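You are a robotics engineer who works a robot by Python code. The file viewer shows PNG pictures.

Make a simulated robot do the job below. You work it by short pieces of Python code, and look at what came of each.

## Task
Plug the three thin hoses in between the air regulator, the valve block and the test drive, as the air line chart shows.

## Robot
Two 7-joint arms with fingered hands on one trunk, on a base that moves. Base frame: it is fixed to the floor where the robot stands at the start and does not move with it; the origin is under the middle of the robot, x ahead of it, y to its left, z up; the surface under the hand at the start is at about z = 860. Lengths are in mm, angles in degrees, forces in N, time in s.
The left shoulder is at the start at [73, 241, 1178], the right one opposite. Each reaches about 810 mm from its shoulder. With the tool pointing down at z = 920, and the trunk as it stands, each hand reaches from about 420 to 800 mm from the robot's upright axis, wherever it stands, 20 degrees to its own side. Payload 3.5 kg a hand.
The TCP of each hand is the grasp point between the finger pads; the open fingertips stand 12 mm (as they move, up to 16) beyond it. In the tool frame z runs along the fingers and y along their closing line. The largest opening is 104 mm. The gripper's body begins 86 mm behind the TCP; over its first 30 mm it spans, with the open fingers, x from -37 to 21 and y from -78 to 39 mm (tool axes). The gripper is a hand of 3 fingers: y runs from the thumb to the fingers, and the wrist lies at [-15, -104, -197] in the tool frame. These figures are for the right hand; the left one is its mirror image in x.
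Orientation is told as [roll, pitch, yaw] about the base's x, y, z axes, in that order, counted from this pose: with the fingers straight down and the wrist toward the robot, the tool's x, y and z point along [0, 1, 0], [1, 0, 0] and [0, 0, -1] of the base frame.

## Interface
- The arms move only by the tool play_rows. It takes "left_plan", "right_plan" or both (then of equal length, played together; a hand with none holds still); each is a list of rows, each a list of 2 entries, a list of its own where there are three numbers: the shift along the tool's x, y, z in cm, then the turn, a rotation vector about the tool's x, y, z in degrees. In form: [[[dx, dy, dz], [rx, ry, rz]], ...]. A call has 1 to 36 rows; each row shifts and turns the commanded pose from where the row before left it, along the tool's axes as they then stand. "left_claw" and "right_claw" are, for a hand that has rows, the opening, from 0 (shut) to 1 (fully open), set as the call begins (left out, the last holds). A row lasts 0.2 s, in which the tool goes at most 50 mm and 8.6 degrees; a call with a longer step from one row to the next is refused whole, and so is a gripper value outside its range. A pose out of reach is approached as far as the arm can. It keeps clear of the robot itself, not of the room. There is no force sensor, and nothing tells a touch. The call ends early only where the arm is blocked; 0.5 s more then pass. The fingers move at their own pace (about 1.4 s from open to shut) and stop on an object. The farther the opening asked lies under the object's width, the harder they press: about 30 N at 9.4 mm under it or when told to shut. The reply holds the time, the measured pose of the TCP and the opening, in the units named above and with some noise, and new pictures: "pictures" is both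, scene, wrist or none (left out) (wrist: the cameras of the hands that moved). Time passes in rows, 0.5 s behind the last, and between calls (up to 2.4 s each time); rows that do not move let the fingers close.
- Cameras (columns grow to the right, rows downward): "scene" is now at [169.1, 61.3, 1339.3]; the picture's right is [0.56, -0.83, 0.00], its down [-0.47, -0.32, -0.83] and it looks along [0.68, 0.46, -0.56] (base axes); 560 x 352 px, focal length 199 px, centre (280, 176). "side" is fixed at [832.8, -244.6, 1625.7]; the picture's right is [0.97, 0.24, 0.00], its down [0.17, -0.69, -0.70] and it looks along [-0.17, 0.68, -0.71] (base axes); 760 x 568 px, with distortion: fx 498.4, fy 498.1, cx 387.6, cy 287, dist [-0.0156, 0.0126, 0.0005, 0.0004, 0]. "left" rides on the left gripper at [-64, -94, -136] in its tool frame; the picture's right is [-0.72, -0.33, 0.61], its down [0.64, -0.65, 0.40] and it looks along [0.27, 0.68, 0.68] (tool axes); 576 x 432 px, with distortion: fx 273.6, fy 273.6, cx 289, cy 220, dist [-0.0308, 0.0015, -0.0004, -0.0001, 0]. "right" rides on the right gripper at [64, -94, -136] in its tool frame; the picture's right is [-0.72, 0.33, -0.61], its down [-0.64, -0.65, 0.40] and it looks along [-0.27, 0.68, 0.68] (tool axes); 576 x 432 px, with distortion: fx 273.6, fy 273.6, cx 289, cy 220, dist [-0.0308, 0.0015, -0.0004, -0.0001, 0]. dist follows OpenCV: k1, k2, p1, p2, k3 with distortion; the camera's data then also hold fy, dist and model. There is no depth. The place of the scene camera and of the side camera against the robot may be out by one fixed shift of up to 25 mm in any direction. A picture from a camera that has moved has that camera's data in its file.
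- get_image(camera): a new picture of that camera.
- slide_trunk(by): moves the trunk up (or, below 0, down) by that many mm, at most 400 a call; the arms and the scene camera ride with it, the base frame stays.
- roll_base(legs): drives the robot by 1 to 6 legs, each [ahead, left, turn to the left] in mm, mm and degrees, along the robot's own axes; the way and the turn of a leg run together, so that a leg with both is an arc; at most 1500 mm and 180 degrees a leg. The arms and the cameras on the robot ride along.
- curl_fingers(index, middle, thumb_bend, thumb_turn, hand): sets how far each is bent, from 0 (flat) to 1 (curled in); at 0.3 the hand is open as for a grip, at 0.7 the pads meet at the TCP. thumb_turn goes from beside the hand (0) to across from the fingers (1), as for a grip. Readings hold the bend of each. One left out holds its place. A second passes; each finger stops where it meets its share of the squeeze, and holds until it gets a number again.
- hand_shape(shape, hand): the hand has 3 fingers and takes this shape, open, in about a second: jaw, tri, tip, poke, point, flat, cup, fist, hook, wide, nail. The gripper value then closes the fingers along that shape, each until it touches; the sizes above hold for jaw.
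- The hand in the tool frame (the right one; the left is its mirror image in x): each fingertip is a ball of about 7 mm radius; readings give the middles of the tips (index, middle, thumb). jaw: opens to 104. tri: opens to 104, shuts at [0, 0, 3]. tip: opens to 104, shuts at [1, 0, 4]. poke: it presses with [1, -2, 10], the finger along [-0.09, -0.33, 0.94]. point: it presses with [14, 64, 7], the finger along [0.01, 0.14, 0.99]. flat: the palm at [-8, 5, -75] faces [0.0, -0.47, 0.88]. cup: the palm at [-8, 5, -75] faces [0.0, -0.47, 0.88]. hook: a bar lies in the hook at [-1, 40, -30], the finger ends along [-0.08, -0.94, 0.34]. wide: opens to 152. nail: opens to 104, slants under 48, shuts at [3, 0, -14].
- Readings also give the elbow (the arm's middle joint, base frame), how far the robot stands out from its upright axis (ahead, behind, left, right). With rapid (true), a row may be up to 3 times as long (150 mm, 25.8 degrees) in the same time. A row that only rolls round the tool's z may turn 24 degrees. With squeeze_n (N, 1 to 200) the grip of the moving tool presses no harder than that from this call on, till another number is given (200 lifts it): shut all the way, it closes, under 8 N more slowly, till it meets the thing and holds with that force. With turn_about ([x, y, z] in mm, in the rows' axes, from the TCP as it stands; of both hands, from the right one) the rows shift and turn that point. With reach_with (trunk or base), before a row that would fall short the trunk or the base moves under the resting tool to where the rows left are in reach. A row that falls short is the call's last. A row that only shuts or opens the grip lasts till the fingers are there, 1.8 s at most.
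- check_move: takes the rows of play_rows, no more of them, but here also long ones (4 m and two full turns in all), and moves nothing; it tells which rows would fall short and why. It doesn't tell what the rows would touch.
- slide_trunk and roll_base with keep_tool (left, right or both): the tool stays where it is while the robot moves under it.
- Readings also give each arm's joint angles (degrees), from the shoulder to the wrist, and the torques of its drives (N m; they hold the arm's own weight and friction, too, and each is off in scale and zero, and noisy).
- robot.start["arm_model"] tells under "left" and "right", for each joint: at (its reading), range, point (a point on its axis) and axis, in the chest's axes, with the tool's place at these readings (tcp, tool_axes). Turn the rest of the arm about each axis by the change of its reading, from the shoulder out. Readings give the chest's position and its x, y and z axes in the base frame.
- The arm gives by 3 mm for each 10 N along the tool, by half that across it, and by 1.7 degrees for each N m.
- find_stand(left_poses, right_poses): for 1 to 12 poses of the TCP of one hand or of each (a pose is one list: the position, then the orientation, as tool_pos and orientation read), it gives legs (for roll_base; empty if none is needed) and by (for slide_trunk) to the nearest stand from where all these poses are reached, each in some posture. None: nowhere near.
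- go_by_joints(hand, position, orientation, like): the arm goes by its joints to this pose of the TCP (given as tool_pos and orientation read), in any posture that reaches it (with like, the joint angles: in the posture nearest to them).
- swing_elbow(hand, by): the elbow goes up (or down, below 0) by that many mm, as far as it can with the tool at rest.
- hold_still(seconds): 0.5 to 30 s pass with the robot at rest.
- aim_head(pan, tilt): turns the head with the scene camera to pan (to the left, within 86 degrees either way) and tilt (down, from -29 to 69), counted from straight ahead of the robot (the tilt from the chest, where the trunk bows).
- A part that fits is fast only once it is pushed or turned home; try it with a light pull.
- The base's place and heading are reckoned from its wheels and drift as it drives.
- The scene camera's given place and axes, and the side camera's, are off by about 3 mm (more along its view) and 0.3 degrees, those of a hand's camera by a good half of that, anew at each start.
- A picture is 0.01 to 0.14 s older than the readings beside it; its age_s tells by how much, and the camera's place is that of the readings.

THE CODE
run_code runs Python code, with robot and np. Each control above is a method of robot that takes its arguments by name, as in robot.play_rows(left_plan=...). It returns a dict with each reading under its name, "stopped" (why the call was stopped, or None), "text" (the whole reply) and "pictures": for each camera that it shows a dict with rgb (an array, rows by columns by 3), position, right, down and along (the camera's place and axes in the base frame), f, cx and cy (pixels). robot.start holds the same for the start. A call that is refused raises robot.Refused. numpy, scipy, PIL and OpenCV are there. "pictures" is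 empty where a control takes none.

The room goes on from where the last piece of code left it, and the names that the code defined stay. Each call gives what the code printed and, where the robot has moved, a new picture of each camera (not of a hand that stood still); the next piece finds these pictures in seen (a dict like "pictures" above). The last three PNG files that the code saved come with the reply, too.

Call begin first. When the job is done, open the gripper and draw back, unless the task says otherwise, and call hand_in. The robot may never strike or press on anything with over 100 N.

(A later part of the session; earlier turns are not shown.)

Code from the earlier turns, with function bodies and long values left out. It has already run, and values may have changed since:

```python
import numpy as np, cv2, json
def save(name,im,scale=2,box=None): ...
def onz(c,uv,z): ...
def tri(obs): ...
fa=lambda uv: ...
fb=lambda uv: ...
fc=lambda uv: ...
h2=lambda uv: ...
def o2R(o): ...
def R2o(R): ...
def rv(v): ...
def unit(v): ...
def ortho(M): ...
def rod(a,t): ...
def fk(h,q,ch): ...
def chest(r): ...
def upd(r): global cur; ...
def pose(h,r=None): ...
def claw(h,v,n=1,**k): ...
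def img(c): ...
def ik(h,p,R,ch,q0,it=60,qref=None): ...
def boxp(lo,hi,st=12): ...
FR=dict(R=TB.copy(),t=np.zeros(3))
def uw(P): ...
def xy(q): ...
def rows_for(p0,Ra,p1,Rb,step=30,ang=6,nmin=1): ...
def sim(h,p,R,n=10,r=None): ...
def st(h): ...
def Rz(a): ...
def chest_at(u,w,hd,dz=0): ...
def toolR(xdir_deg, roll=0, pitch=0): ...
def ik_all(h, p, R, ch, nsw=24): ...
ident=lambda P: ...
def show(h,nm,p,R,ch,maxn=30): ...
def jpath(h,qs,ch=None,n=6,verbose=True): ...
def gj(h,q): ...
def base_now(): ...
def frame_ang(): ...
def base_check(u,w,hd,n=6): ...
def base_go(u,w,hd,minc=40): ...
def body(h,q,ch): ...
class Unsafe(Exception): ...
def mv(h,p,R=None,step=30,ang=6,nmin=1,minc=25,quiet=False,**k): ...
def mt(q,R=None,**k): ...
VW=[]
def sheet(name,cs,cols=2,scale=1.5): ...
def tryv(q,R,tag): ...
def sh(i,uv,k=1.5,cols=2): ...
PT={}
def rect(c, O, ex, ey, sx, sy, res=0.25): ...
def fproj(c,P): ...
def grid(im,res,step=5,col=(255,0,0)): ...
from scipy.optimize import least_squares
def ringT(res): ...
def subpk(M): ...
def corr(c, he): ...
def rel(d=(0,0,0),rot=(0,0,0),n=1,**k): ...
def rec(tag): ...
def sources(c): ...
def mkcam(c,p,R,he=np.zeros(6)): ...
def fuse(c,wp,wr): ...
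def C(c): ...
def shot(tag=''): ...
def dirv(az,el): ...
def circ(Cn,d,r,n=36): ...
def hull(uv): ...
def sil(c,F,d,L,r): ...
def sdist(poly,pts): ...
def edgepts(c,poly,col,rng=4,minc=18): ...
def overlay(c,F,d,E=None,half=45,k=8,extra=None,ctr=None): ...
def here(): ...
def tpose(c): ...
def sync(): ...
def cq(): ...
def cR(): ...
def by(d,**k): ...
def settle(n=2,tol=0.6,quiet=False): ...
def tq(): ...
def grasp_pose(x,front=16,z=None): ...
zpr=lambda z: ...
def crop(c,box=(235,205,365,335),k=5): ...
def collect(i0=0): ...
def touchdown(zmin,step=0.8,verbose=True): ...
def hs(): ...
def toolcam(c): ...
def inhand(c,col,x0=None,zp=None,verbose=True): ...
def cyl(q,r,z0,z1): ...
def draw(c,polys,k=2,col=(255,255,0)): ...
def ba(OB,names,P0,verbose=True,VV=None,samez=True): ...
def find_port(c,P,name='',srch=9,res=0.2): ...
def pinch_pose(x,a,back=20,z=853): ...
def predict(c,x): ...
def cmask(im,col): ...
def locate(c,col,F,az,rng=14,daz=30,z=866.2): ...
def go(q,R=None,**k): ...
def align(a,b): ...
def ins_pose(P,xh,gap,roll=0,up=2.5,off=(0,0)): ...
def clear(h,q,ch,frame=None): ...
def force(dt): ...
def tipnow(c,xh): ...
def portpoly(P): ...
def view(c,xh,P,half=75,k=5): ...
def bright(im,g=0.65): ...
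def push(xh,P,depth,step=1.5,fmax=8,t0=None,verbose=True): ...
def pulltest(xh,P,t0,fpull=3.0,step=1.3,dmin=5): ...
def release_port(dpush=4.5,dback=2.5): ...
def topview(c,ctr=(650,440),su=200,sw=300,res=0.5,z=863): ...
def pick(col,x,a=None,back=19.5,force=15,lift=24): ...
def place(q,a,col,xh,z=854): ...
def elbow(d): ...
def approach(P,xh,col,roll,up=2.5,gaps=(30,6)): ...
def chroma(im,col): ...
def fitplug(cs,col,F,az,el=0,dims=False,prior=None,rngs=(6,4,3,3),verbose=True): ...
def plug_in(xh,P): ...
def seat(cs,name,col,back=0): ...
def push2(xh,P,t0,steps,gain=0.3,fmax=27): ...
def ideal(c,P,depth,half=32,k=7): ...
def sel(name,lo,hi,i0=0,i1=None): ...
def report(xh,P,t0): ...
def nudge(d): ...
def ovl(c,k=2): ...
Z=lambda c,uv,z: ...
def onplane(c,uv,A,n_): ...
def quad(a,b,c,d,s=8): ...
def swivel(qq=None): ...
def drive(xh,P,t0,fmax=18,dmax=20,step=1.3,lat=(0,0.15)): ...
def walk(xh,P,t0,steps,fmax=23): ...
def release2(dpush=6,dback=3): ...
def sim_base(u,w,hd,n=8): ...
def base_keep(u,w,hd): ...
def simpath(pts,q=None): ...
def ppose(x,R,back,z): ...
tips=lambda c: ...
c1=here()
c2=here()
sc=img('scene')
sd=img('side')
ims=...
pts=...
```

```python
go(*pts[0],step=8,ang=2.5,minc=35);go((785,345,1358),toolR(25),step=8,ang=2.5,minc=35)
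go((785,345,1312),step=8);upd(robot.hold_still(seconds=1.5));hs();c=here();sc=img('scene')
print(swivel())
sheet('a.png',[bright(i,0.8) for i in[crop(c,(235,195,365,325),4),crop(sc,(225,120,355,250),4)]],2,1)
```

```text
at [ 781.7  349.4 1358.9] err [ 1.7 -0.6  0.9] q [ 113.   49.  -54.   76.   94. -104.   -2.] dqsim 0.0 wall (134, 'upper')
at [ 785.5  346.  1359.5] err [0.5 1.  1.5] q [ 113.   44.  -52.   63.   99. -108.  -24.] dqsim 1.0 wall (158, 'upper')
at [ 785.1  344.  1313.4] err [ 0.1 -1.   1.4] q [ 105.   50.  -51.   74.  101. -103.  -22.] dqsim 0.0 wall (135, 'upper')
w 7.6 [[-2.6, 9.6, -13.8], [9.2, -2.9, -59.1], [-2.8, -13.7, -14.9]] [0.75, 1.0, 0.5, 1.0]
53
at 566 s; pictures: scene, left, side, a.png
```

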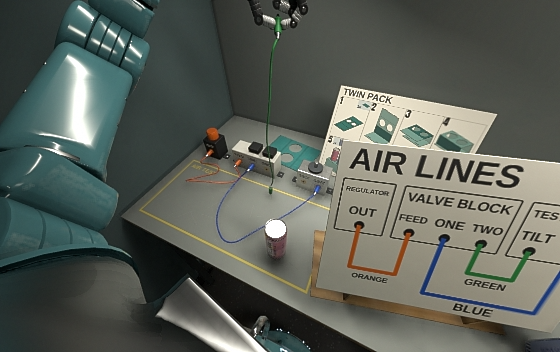

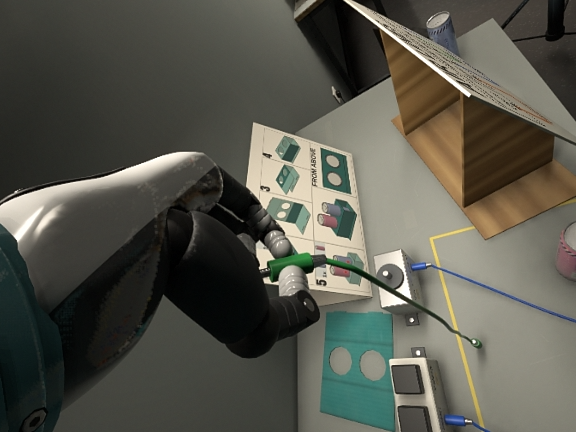

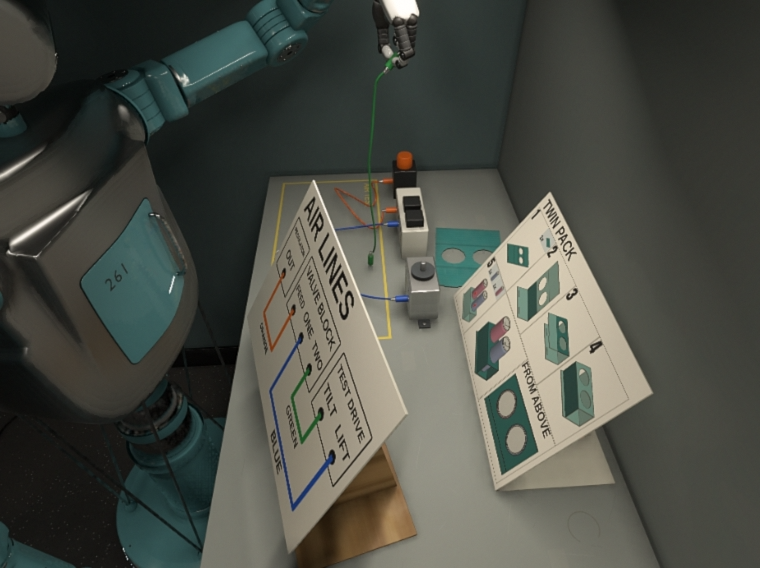

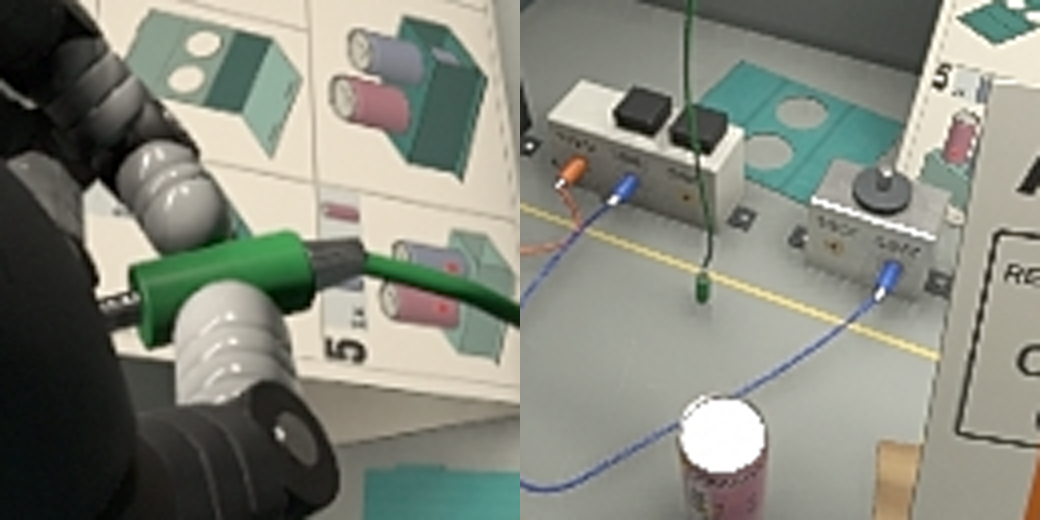

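```python
pts=[((790,325,1300),toolR(25)),((770,332,1280),toolR(25)),((725,350,1240),toolR(25)),((680,370,1150),toolR(25,0,-5))]
simpath(pts)
for p_ in pts[:3]: go(*p_,step=6,minc=35)
hs();c=here();print(swivel())
```

```text
[ 790  325 1300] [ 103.   49.  -52.   76.  100. -100.  -20.] sw 55 0.0 {}
[ 770  332 1280] [ 99.  54. -51.  85. 102. -98. -18.] sw 56 0.0 {}
[ 725  350 1240] [ 91.  66. -48. 101. 107. -92. -15.] sw 61 0.0 {'wall': (73, 'upper')}
[ 680  370 1150] [ 75.  82. -51. 114. 114. -76. -21.] sw 76 0.0 {'wall': (30, 'upper')}
at [ 789.9  324.7 1301.4] err [-0.1 -0.3  1.4] q [ 103.   48.  -52.   75.  100. -100.  -20.] dqsim 0.0 wall (141, 'upper')
at [ 771.4  332.3 1281.5] err [1.4 0.3 1.5] q [ 99.  54. -50.  84. 102. -98. -17.] dqsim 0.0 wall (118, 'upper')
at [ 725.   349.  1242.6] err [-0.  -1.   2.6] q [ 90.  66. -48. 101. 107. -92. -14.] dqsim 0.0 wall (74, 'upper')
w 6.5 [[-3.1, 9.3, -15.0], [9.2, -2.9, -59.1], [-2.8, -13.7, -14.9]] [0.75, 1.0, 0.5, 1.0]
61
at 575 s; pictures: scene, left, side
```

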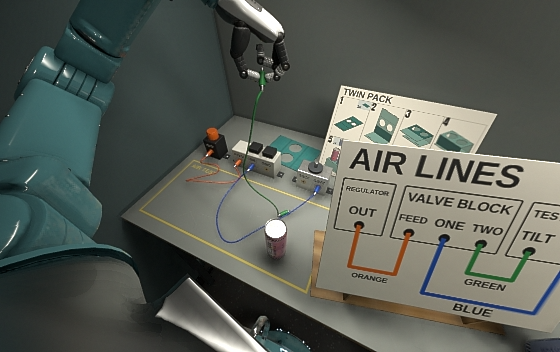

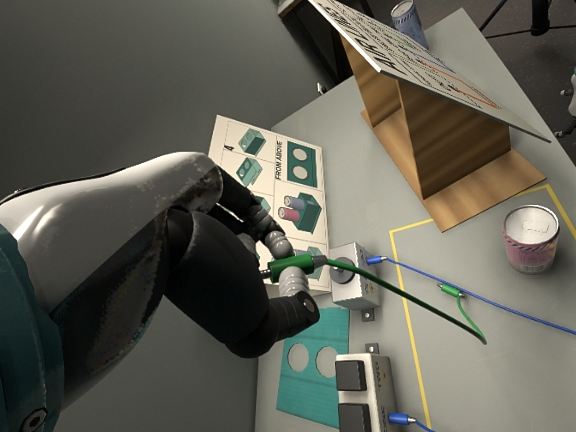

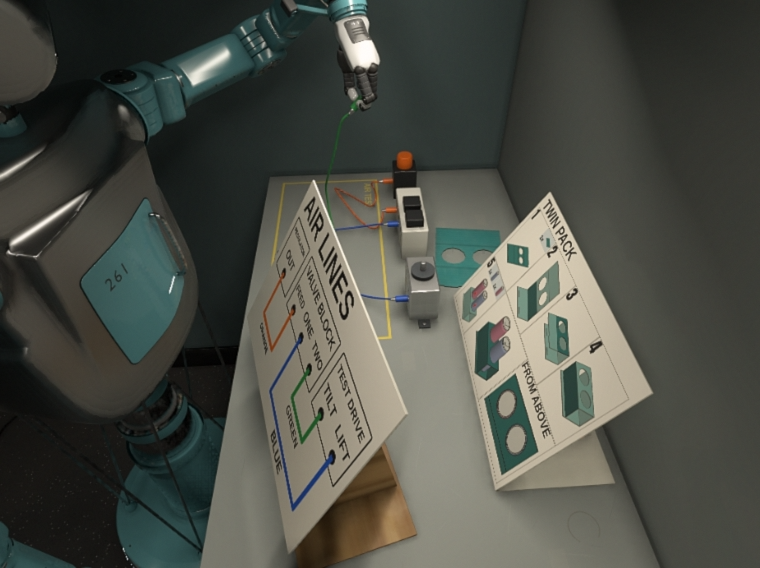

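```python
print(uw(onz(c,(450,290),866)))
elbow(-120);print(swivel())
pts=[((720,430,1220),toolR(25)),((700,470,1150),toolR(25)),((680,470,1050),toolR(15)),((690,440,950),toolR(5)),((715,400,870),toolR(-5))]
simpath(pts)
```

```text
[688.2 282.1 866. ]
left uwz [ 725.   349.2 1242.6] o [  0.1   0.  -47.1] q [  71.8   47.2  -12.5  100.6   90.2 -114.4  -10.9] w 6.4 elb [ 570.6  531.9 1197.8]
    {'chart': (178, 'fing'), 'poster': (356, 'fing'), 'can': (250, 'upper'), 'can2': (685, 'upper'), 'wall': (132, 'upper'), 'table': (269, 'upper'), 'dev': (275, 'upper')}
32
[ 720  430 1220] [  62.   57.   -4.   97.   94. -115.  -23.] sw 33 0.0 {}
[ 700  470 1150] [  36.   60.   14.  102.   94. -110.  -32.] sw 38 0.0 {'wall': (65, 'upper')}
[ 680  470 1050] [  16.   52.   23.  105.   90. -108.  -50.] sw 40 0.0 {'wall': (66, 'upper')}
[690 440 950] [  14.   46.   12.   98.   82. -101.  -66.] sw 43 0.0 {'wall': (82, 'upper')}
[715 400 870] [ 22.  39.  -2.  83.  75. -97. -82.] sw 42 0.0 {'table': (58, 'hand'), 'dev': (65, 'cam')}
at 576 s; pictures: scene, side
```

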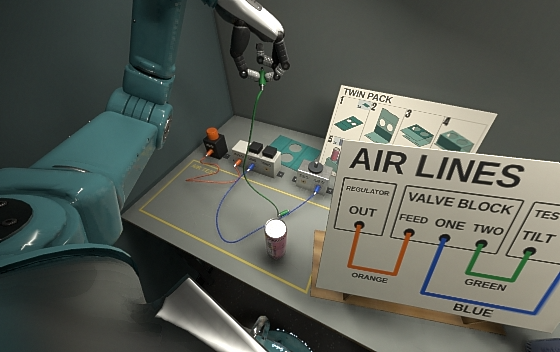

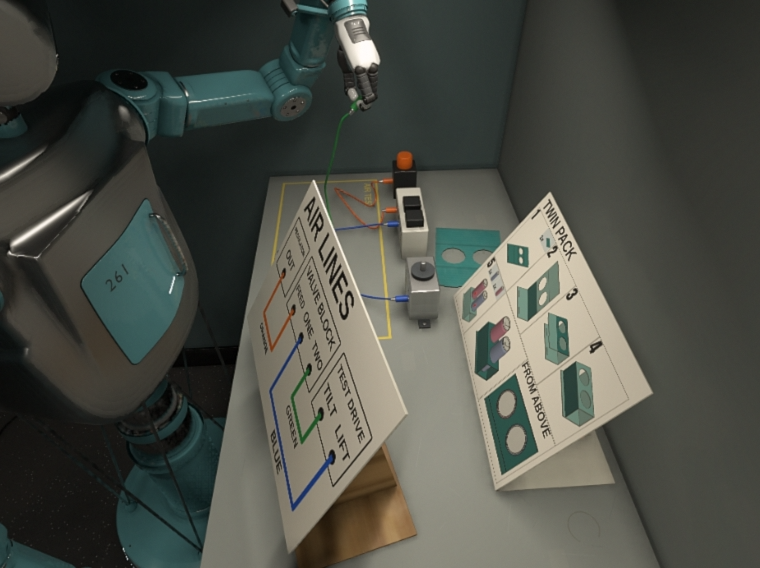

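```python
go((735,470,1235),toolR(25),step=8,minc=35);c1=here();s1=img('scene')
go((720,500,1160),toolR(25),step=8,minc=35);c2=here();hs();print(swivel())
save('a.png',np.hstack([crop(s1,(170,100,340,270),3),crop(img('scene'),(170,100,340,270),3)]),1)
```

```text
at [ 733.7  470.1 1235.7] err [-1.3  0.1  0.7] q [  75.   68.  -24.   86.  103. -107.  -33.] dqsim 13.0 wall (60, 'upper')
Traceback (most recent call last):
  File "code132", line 2, in <module>
    go((720,500,1160),toolR(25),step=8,minc=35);c2=here();hs();print(swivel())
    ~~^^^^^^^^^^^^^^^^^^^^^^^^^^^^^^^^^^^^^^^^^
  File "code48", line 5, in go
    k.setdefault('minc',MINC[0]);return _go(q,R,**k)
                                        ~~~^^^^^^^^^
  File "code28", line 16, in go
    if e>3 or bad: raise Unsafe(f'ik {e} {bad} q={qq.round(0)}')
                   ^^^^^^^^^^^^^^^^^^^^^^^^^^^^^^^^^^^^^^^^^^^^^
Unsafe: ik 0.0 {'wall': (25, 'upper')} q=[ 50.  83. -20.  92. 113. -89. -44.]
at 580 s; pictures: scene, left, side
```

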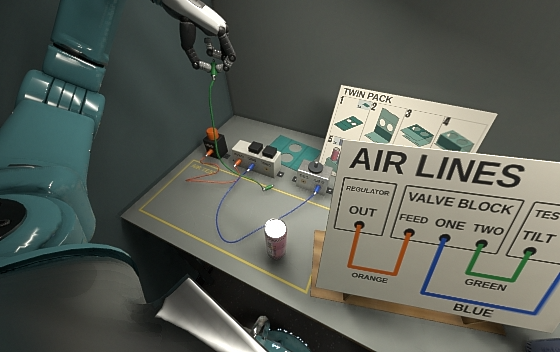

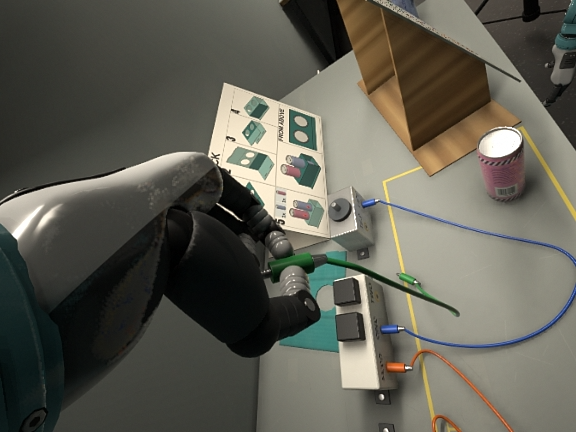

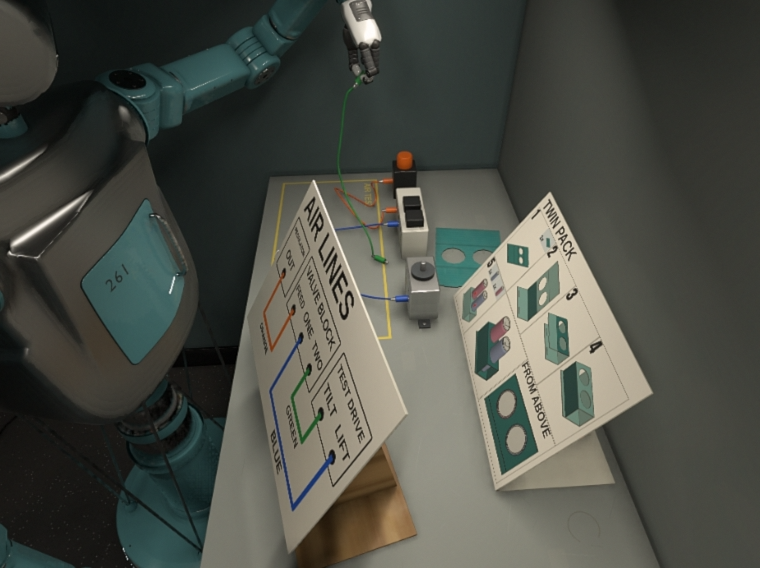

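```python
go((700,455,1170),toolR(25,8),step=8,minc=35)
elbow(-60);print(swivel())
pts=[((655,440,1090),toolR(20,6)),((630,430,1010),toolR(10,3)),((650,420,940),toolR(0)),((680,405,870),toolR(-8))]
simpath(pts)
c=here()
```

```text
at [ 699.4  455.6 1170.4] err [-0.6  0.6  0.4] q [ 61.  78. -26. 102. 106. -96. -30.] dqsim 2.0 wall (35, 'upper')
left uwz [ 699.7  456.  1170.4] o [ -0.1   8.2 -47.4] q [  49.3   61.     0.   102.1   92.3 -114.5  -26.6] w 6.5 elb [ 498.6  590.9 1176.4]
    {'chart': (244, 'fing'), 'poster': (381, 'fing'), 'can': (275, 'fing'), 'can2': (686, 'upper'), 'wall': (71, 'upper'), 'table': (244, 'upper'), 'dev': (311, 'upper')}
41
[ 655  440 1090] [  19.   57.   19.  117.   91. -109.  -31.] sw 43 0.0 {'wall': (64, 'upper')}
[ 630  430 1010] [   4.   47.   24.  119.   87. -106.  -48.] sw 43 0.0 {'wall': (70, 'upper')}
[650 420 940] [   6.   44.   14.  107.   83. -102.  -67.] sw 44 0.0 {}
[680 405 870] [ 14.  40.   2.  91.  77. -98. -82.] sw 44 0.0 {'table': (58, 'hand')}
at 584 s; pictures: scene, left, side
```

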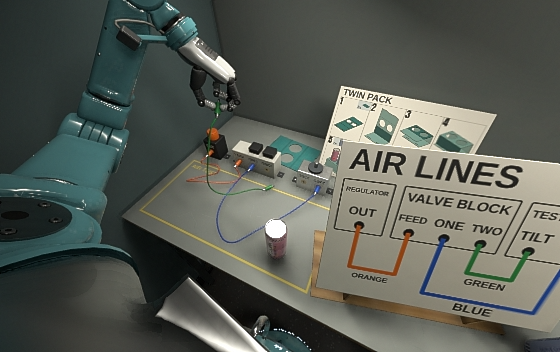

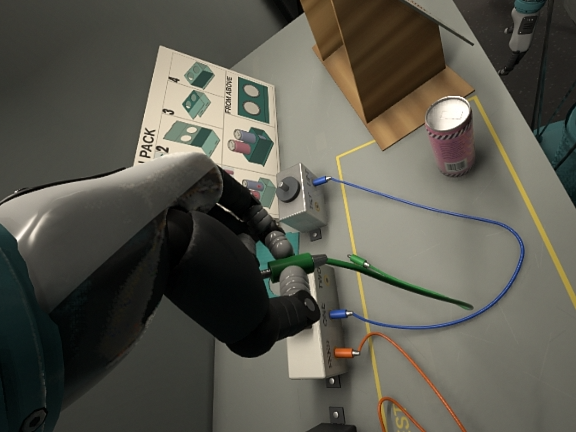

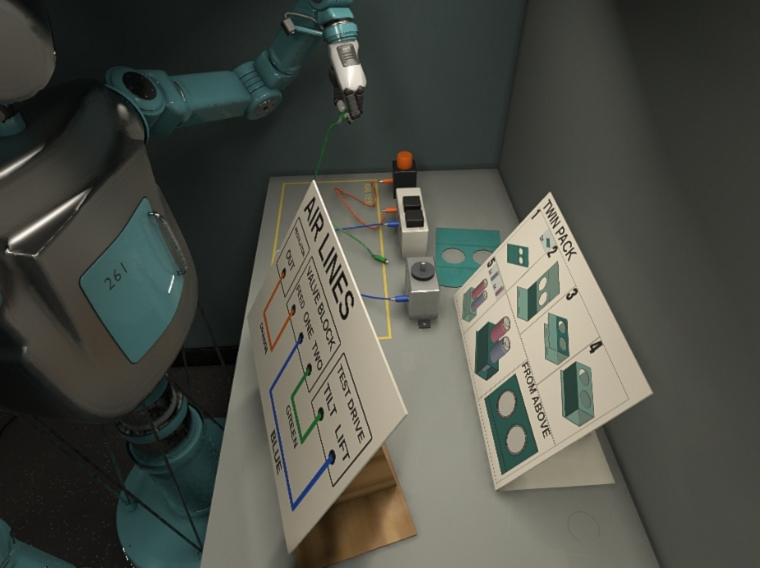

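```python
go((655,445,1090),toolR(20,6),step=8,minc=35)
go((645,440,1010),toolR(10,3),step=8,minc=35);hs();c=here()
save('a.png',topview(img('scene')),1)
```

```text
at [ 653.9  443.3 1091.3] err [-1.1 -1.7  1.3] q [ 13.  66.  19. 116.  98. -99. -32.] dqsim 10.0 wall (43, 'upper')
at [ 646.6  438.4 1012.3] err [ 1.6 -1.6  2.3] q [  2.  57.  20. 115.  92. -96. -50.] dqsim 1.0 wall (59, 'upper')
w 6.5 [[-2.5, 8.7, -13.6], [9.2, -2.9, -59.1], [-2.8, -13.7, -14.9]] [0.75, 1.0, 0.5, 1.0]
at 590 s; pictures: scene, left, side, a.png
```

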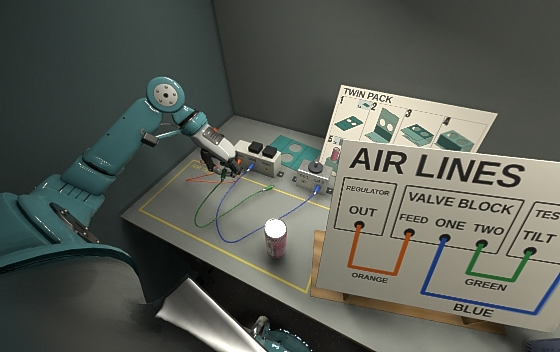

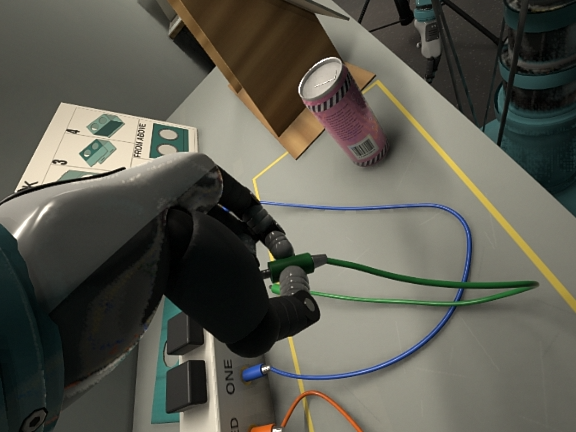

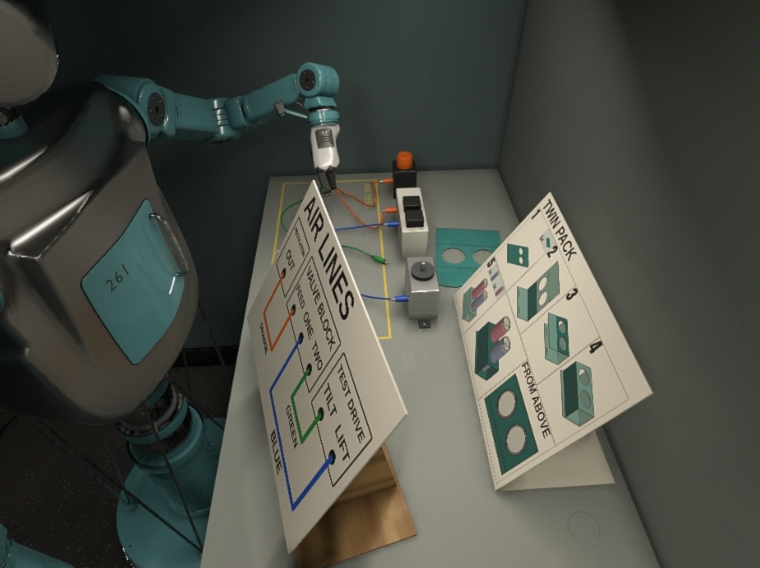

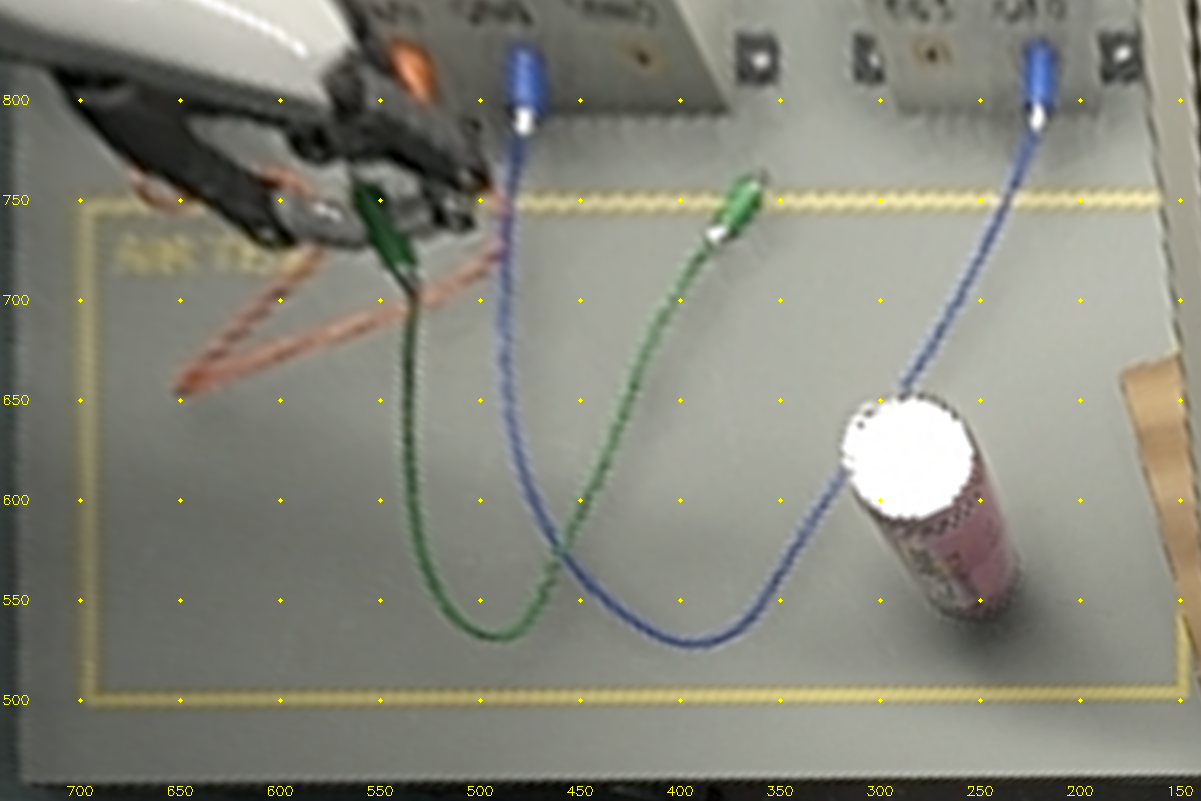

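```python
print(uw(onz(c,(296,160),864)),uw(onz(c,(253.5,179),860.5)))
x,E=fitplug([c],'blue',PT['ONE']+[0,8,0],0,0,prior=lambda x:np.array([(x[2]-899.4)/0.3,x[3]/3,x[4]/1.5]),rngs=(10,6,4,3,2))
sheet('a.png',[bright(overlay(c,x[:3],dirv(*x[3:5]),E[0],40,6),0.8),bright(crop(c,(230,125,310,205),6),0.8)],2,1)
```

```text
[673.6 182.3 864. ] [764.6 148.8 860.5]
blue front [806.3 458.7 899.4] az,el [-2.3 -0.3] L,r,d [25.    6.05  0.55] n [55] rms 0.45
at 590 s; pictures: a.png
```

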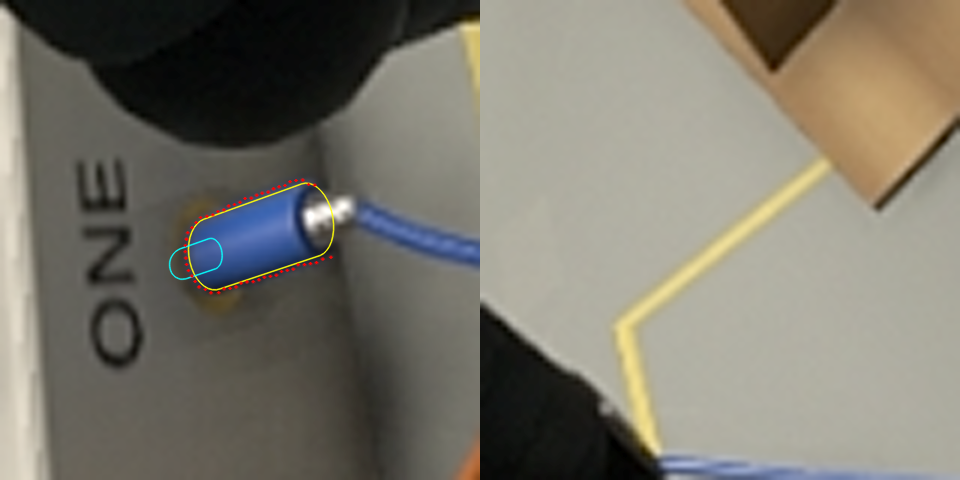

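```python
def rereg(meas,ref):
    A=np.array(meas,float)[:,:2];B=np.array(ref,float)[:,:2];ma,mb=A.mean(0),B.mean(0);a,b=A-ma,B-mb
    th=np.arctan2((b[:,0]*a[:,1]-b[:,1]*a[:,0]).sum(),(a*b).sum())   # meas = Rz(th) ref + t
    Q=Rz(np.degrees(th));t=np.r_[ma,0]-Q@np.r_[mb,0]
    FR['t']=FR['t']+FR['R']@t;FR['R']=FR['R']@Q
    print('rot',round(np.degrees(th),2),'shift',ma-mb,'res',((np.c_[A,0*A[:,0]]-t)@Q)[:,:2]-B)
rereg([(673.6,181,0),(764.6,148.8,0),(806.3,458.7,0)],[(674.2,170,0),(765.5,140.1,0),(809.9,450,0)])
B,h0=base_now();print('base',uw(B)[:2],h0-frame_ang(),cq())
pts=[((670,380,960),toolR(0,0,-5)),((695,335,905),toolR(-15,0,-10)),((705,320,868),toolR(-20,0,-12))]
simpath(pts)
go(*pts[0],step=8,minc=35);go(*pts[1],step=8,minc=35);hs();c=here()
save('a.png',bright(crop(c,(215,175,385,345),3)),1)
```

```text
rot 0.32 shift [-1.7  9.5] res [[ 0.6  2. ]
 [ 0.2 -0.9]
 [-0.8 -1.1]]
base [238.7 115.6] -10.523474789956467 [ 647.7  431.1 1010. ]
[670 380 960] [ 17.  52.  -1. 103.  91. -96. -58.] sw 53 0.0 {'wall': (69, 'upper')}
[695 335 905] [  34.   41.  -20.   84.   84. -103.  -72.] sw 48 0.0 {'can': (87, 'fing'), 'dev': (74, 'cam')}
[705 320 868] [  38.   35.  -25.   73.   80. -103.  -80.] sw 47 0.0 {'can': (87, 'fing'), 'table': (54, 'hand'), 'dev': (32, 'cam')}
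at [671.5 376.9 962.7] err [ 1.5 -3.1  2.7] q [ 18.  52.  -1. 104.  91. -96. -57.] dqsim 1.0 wall (99, 'upper')
at [695.1 331.7 907.2] err [ 0.1 -3.3  2.2] q [  35.   42.  -23.   85.   86. -100.  -71.] dqsim 3.0 dev (76, 'cam')
w 6.3 [[-4.3, 9.1, -12.6], [9.2, -2.9, -59.1], [-2.8, -13.7, -14.9]] [0.75, 1.0, 0.5, 1.0]
at 595 s; pictures: scene, left, side, a.png
```

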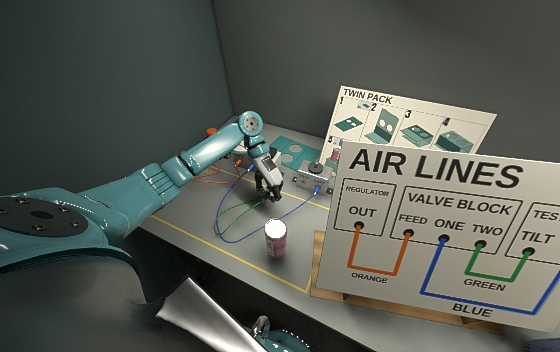

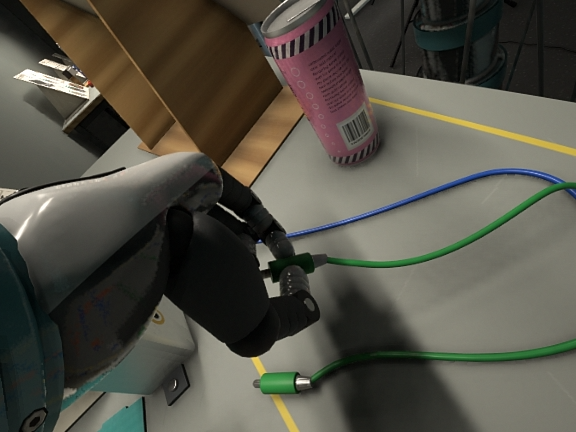

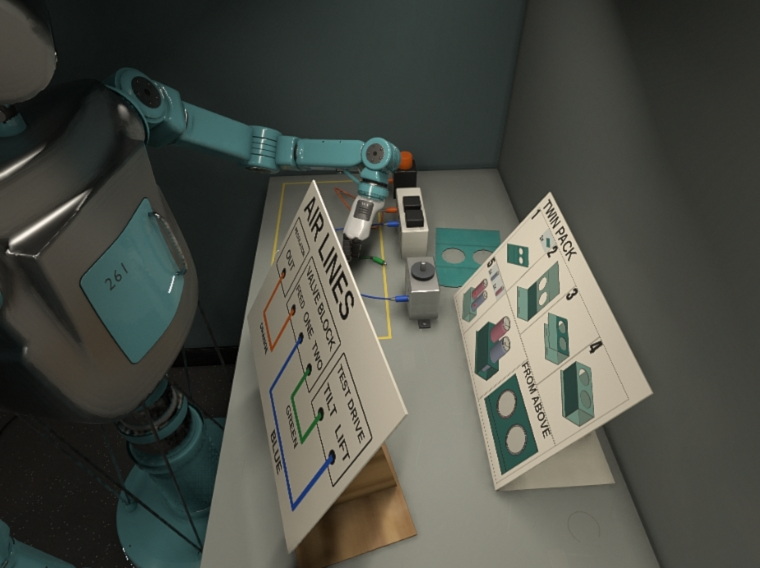

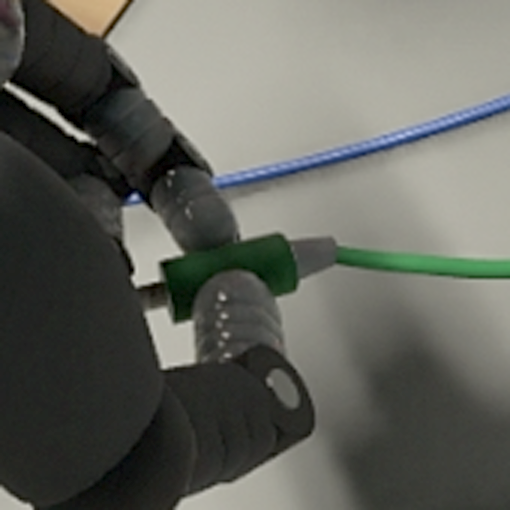

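```python
go((702,325,866),toolR(-20,0,-10),step=6,minc=30);c=settle()
claw('left',0.0,n=1,squeeze_n=4)
go((702,325,856.5),step=2,minc=25);c1=here()
claw('left',0.23);c2=here()
by((0,0,10),step=5,quiet=True);go((690,330,925),step=12);c3=here()
sheet('a.png',[bright(crop(c_,(215,175,385,345),3)) for c_ in (c,c1,c2)],3,1)
```

```text
at [701.8 324.  867.5] err [-0.2 -1.   1.5] q [  37.   38.  -27.   75.   83. -100.  -80.] dqsim 0.0 dev (38, 'cam')
settled, left [-0.5  0.6  0.5] [ 0.   0.1 -0. ]
at [702.7 323.6 856. ] err [ 0.7 -1.4 -0.5] q [ 37.  37. -28.  74.  82. -99. -82.] dqsim 0.0 dev (30, 'cam')
at [688.9 328.3 924.7] err [-1.1 -1.7 -0.3] q [  38.   44.  -28.   87.   91. -101.  -71.] dqsim 4.0 can (79, 'fing')
at 604 s; pictures: scene, left, side, a.png
```

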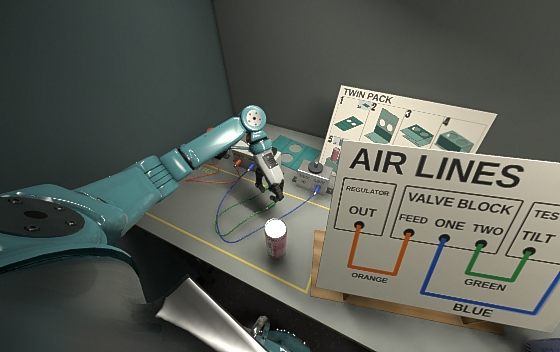

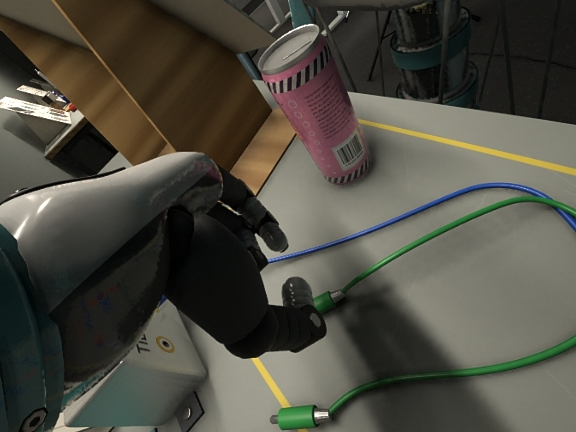

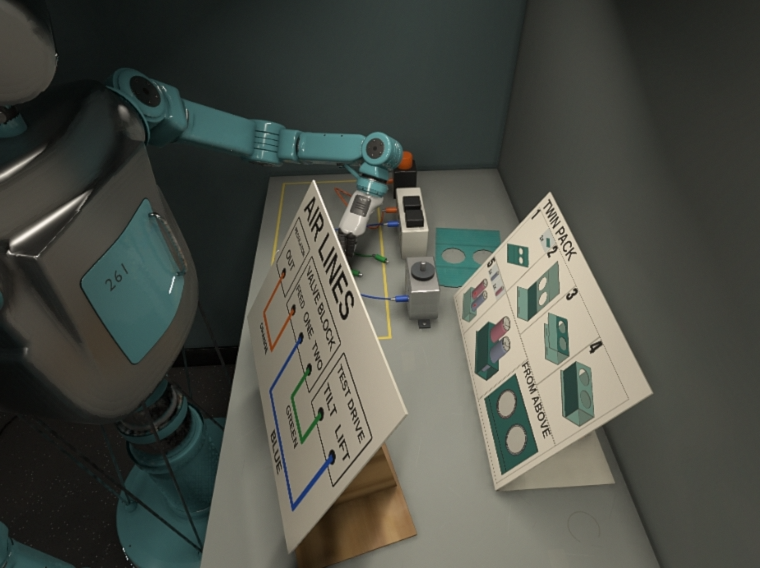

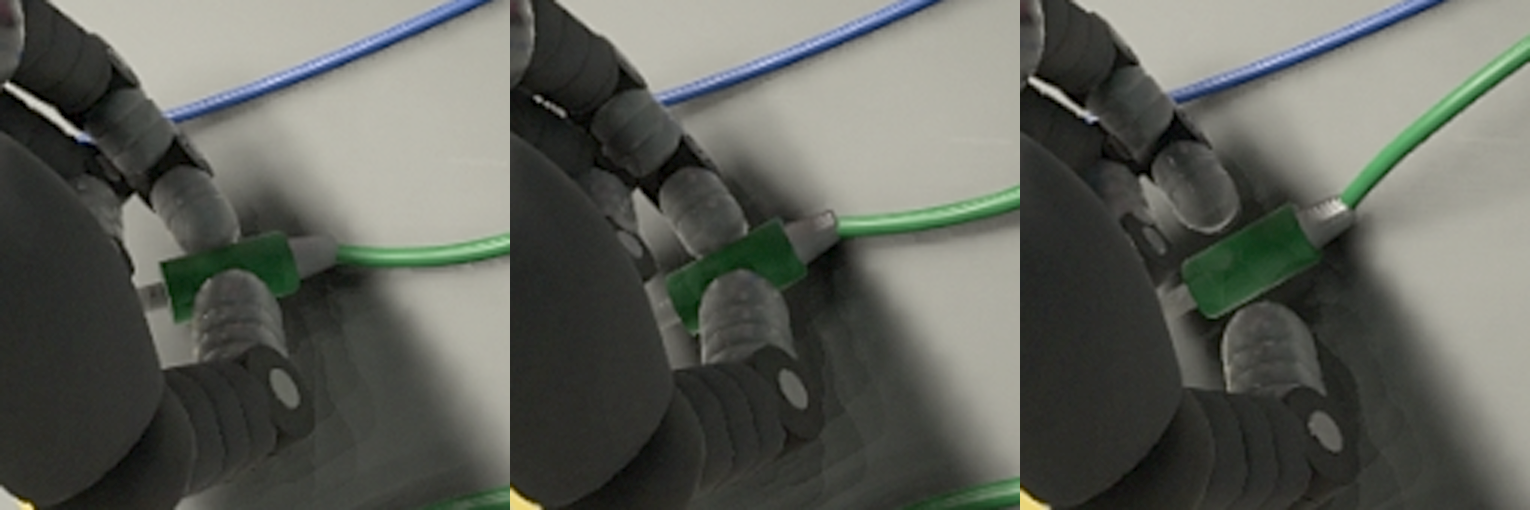

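```python
i0=len(VW);views=[]
pts=[((715,345,950),toolR(25)),((725,350,950),toolR(70)),((725,350,945),toolR(100,5)),((740,370,935),toolR(120,8)),((735,310,935),toolR(112,12)),((720,330,925),toolR(130,12))]
simpath(pts)
for p_ in pts:
    go(*p_,step=20,ang=6,minc=30);views.append(here())
for c in views:
    for k in('TWO','TILT'):
        f=find_port(c,PT[k],k,srch=7)
        if f and f[1]>0.8: print(k,round(f[1],2),f[3]-PT[k],'cam',uw(c['position']).round(0))
print(swivel())
```

```text
[715 345 950] [ 17.  56. -11. 110.  78. -72. -32.] sw 61 0.0 {'can': (82, 'fing'), 'wall': (84, 'upper')}
[725 350 950] [ 10.  51.  -8. 125.  41. -76.  23.] sw 56 0.0 {'can': (86, 'cam'), 'wall': (80, 'upper')}
[725 350 945] [ 18.  41. -14. 125.  23. -98.  48.] sw 45 0.0 {'can': (83, 'cam')}
[740 370 935] [  22.   36.  -14.  118.   16. -107.   60.] sw 40 0.0 {}
[735 310 935] [  27.   30.  -20.  116.   17. -110.   57.] sw 37 0.0 {'chart': (87, 'cam')}
[720 330 925] [  26.   32.  -22.  117.   15. -115.   75.] sw 39 0.1 {'chart': (89, 'fore'), 'can': (83, 'fore'), 'table': (83, 'upper')}
at [715.3 343.7 951. ] err [ 0.3 -1.3  1. ] q [ 17.  56. -10. 110.  78. -72. -32.] dqsim 0.0 wall (85, 'upper')
at [725.3 347.8 950.4] err [ 0.3 -2.2  0.4] q [ 10.  50.  -7. 125.  42. -76.  22.] dqsim 1.0 can (87, 'cam')
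at [724.9 347.7 944.9] err [-0.1 -2.3 -0.1] q [ 17.  40. -14. 125.  23. -98.  48.] dqsim 0.0 can (91, 'cam')
at [740.3 370.1 937. ] err [0.3 0.1 2. ] q [  22.   35.  -13.  118.   16. -107.   59.] dqsim 0.0 table (96, 'upper')
at [735.2 308.1 934.9] err [ 0.2 -1.9 -0.1] q [  27.   30.  -20.  116.   17. -110.   56.] dqsim 0.0 chart (86, 'cam')
at [721.  328.7 925.1] err [ 1.  -1.3  0.1] q [  25.   32.  -21.  118.   15. -115.   74.] dqsim 1.0 can (89, 'fore')
TWO 0.85 [0.  0.5 0.6] cam [ 616.  404. 1084.]
TILT 0.93 [ 0.  -0.1  0.8] cam [ 613.  322. 1084.]
TILT 0.96 [ 0.  -0.5 -0. ] cam [ 654.  272. 1087.]
TWO 0.86 [ 0.  -0.7  1.7] cam [ 706.  277. 1082.]
TILT 0.93 [0.  0.3 1.6] cam [ 706.  277. 1082.]
TILT 0.93 [ 0.  -0.5  1.6] cam [ 698.  225. 1086.]
TWO 0.81 [ 0.  -2.1  3.7] cam [ 710.  238. 1076.]
TILT 0.93 [0.  0.1 3.1] cam [ 710.  238. 1076.]
39
at 613 s; pictures: scene, left, side
```

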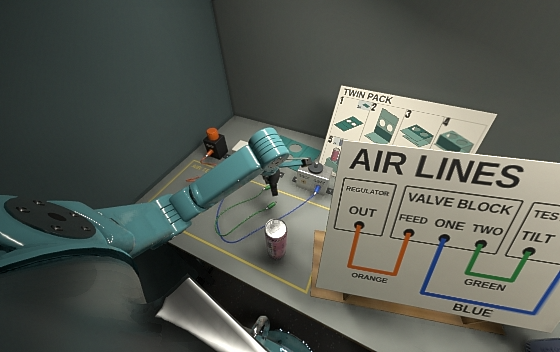

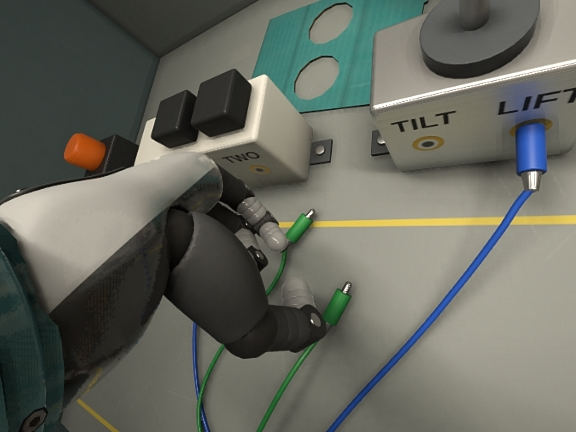

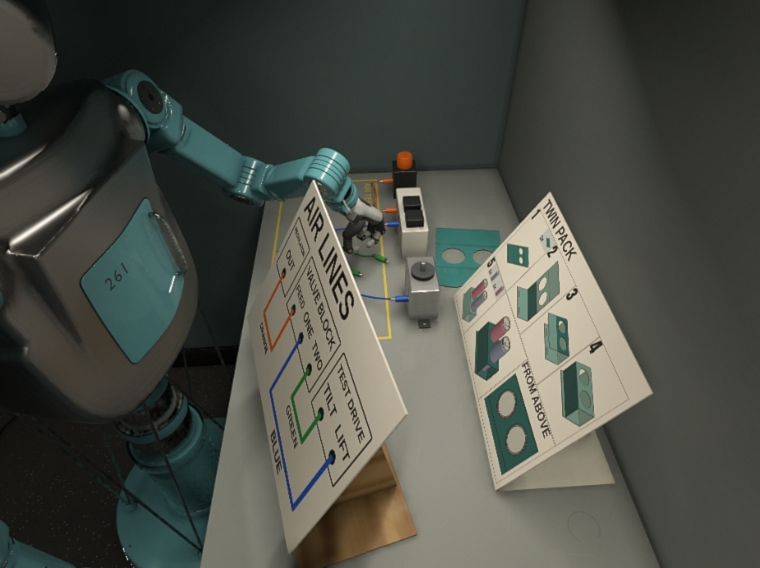

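```python
elbow(70);print(swivel())
pts=[((705,400,905),toolR(125,5)),((735,420,915),toolR(120,0)),((745,440,915),toolR(105,0)),((720,340,900),toolR(110,0)),((740,320,905),toolR(100,0))]
simpath(pts)
for p_ in pts:
    go(*p_,step=15,ang=6,minc=30);views.append(here())
OBS=[]
for c in views:
    for k in('TWO','TILT'):
        f=find_port(c,PT[k],k,srch=7)
        if f and f[1]>0.84: OBS.append((c,k,f[0]));print(k,round(f[1],2),f[3]-PT[k],'cam',uw(c['position']).round(0))
def res(x):
    Pn={'TWO':PT['TWO']+[x[0],x[1],x[4]],'TILT':PT['TILT']+[x[2],x[3],x[4]]}
    return np.r_[np.concatenate([(fproj(c,xy(Pn[k]))[0]-uv)/0.5 for c,k,uv in OBS]),x[4]/0.2,(x[1]-x[3])/0.3,(x[0]-x[2])/1.0]
so=least_squares(res,np.zeros(5),loss='soft_l1');print(so.x,np.sqrt((so.fun**2).mean()),np.sqrt(np.diag(np.linalg.inv(so.jac.T@so.jac))))
```

```text
left uwz [721.3 328.7 925.4] o [-0.2 11.9 57.7] q [  38.1   47.8  -43.   117.5   32.4 -106.9   93.8] w 23.9 elb [ 508.3  529.3 1088.3]
    {'chart': (90, 'fore'), 'poster': (202, 'fing'), 'can': (93, 'hand'), 'can2': (520, 'cam'), 'wall': (134, 'upper'), 'table': (115, 'hand'), 'dev': (110, 'cam')}
61
[705 400 905] [ 27.  63. -42. 124.  28. -92.  93.] sw 76 0.0 {'can': (78, 'cam'), 'wall': (75, 'upper')}
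[735 420 915] [ 28.  66. -42. 121.  25. -86.  87.] sw 79 0.1 {'can': (79, 'cam'), 'wall': (68, 'upper')}
[745 440 915] [ 26.  74. -41. 118.  31. -67.  75.] sw 88 0.0 {'wall': (46, 'upper')}
[720 340 900] [ 30.  55. -47. 124.  18. -90.  83.] sw 69 0.0 {'can': (44, 'cam'), 'wall': (51, 'upper'), 'table': (88, 'hand')}
[740 320 905] [ 34.  54. -48. 121.  21. -84.  73.] sw 69 0.1 {'can': (45, 'cam'), 'table': (89, 'hand')}
at [706.8 399.6 904.7] err [ 1.8 -0.4 -0.3] q [ 26.  63. -41. 124.  28. -92.  92.] dqsim 1.0 wall (75, 'upper')
at [735.1 420.6 916.3] err [0.1 0.6 1.3] q [ 27.  65. -40. 121.  25. -86.  87.] dqsim 0.0 wall (69, 'upper')
at [745.1 440.1 914.8] err [ 0.1  0.1 -0.2] q [ 24.  74. -40. 118.  31. -67.  74.] dqsim 0.0 wall (47, 'upper')
at [720.1 341.5 899.9] err [ 0.1  1.5 -0.1] q [ 29.  55. -46. 124.  18. -90.  82.] dqsim 0.0 can (45, 'cam')
at [740.4 318.8 907.4] err [ 0.4 -1.2  2.4] q [ 33.  54. -47. 120.  21. -84.  73.] dqsim 0.0 can (52, 'cam')
TWO 0.85 [0.  0.5 0.6] cam [ 616.  404. 1084.]
TILT 0.93 [ 0.  -0.1  0.8] cam [ 613.  322. 1084.]
TILT 0.96 [ 0.  -0.5 -0. ] cam [ 654.  272. 1087.]
TWO 0.86 [ 0.  -0.7  1.7] cam [ 706.  277. 1082.]
TILT 0.93 [0.  0.3 1.6] cam [ 706.  277. 1082.]
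TILT 0.93 [ 0.  -0.5  1.6] cam [ 698.  225. 1086.]
TILT 0.93 [0.  0.1 3.1] cam [ 710.  238. 1076.]
TWO 0.96 [ 0.  -1.6  0.4] cam [ 674.  301. 1047.]
TWO 0.96 [ 0.  -1.2  0.5] cam [ 685.  317. 1049.]
TWO 0.96 [ 0.  -1.1 -0.2] cam [ 670.  353. 1048.]
TILT 0.99 [ 0.  -0.7  0. ] cam [ 653.  248. 1034.]
TILT 0.94 [ 0.  -0.9 -0. ] cam [ 657.  240. 1040.]
[ 0.8 -0.4  0.9 -0.3 -0.2] 1.2437963905960825 [0.3 0.3 0.3 0.2 0.3]
at 621 s; pictures: scene, left, side
```

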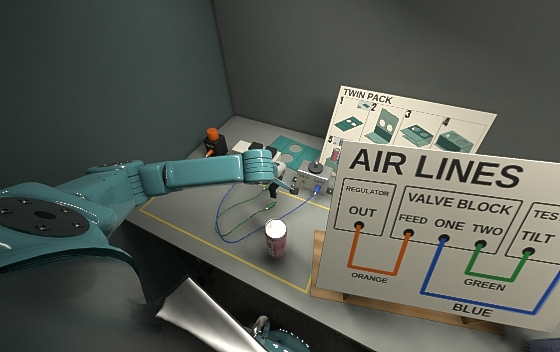

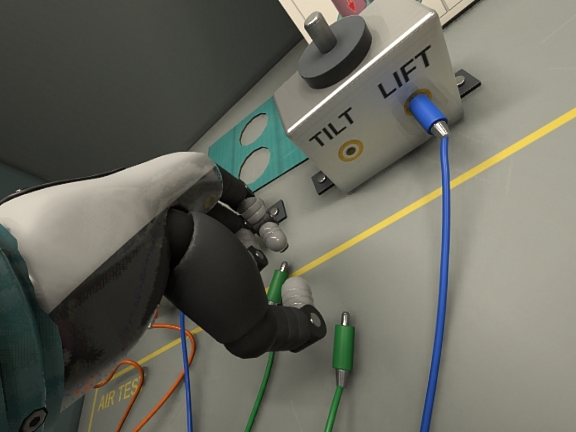

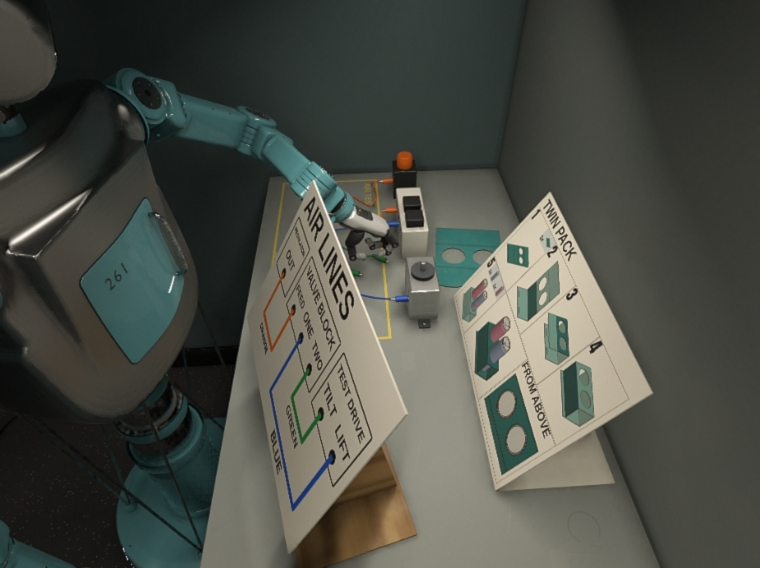

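```python
FR['t']=FR['t']+FR['R']@np.array([0.85,-0.5,0])
xa,im1=locate(views[5],'green',np.array([765,352,866.2]),-35,rng=16,daz=30)
xb,im2=locate(views[-1],'green',np.array([715,318,866.2]),-20,rng=16,daz=30)
xb2,_=locate(views[5],'green',xb[:3],xb[3],rng=6,daz=12)
xa2,_=locate(views[6],'green',xa[:3],xa[3],rng=6,daz=12)
sheet('a.png',[bright(im1,0.8),bright(im2,0.8)],2,0.8)
for x in (xa,xb):
    q,R=pinch_pose(x,x[3]+180,19.5,853);simpath([(q+[0,0,52],R),(q,R)])
```

```text
green score 0.83 front [772.8 359.6 866.2] az -37.7 n 81
green score 0.87 front [708.8 317.3 866.5] az -24.6 n 123
green score 0.91 front [710.2 319.2 866.1] az -24.9 n 98
green score 0.85 front [772.1 357.3 866.2] az -37.5 n 103
[756. 374. 905.] [  35.   44.  -42.  110.   15. -109.   97.] sw 58 0.0 {'can': (60, 'cam'), 'dev': (59, 'cam')}
[756. 374. 853.] [  31.   42.  -44.  103.   11. -101.   99.] sw 59 0.0 {'can': (54, 'fore'), 'table': (41, 'hand'), 'dev': (33, 'cam')}
[689. 328. 905.] [  64.   47.  -85.  117.   42. -115.  143.] sw 82 0.0 {'chart': (34, 'fore'), 'can': (41, 'hand')}
[689. 328. 853.] [  60.   44.  -88.  111.   37. -108.  144.] sw 83 0.0 {'chart': (36, 'fore'), 'can': (9, 'hand'), 'table': (41, 'hand'), 'dev': (73, 'cam')}
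at 621 s; pictures: a.png
```

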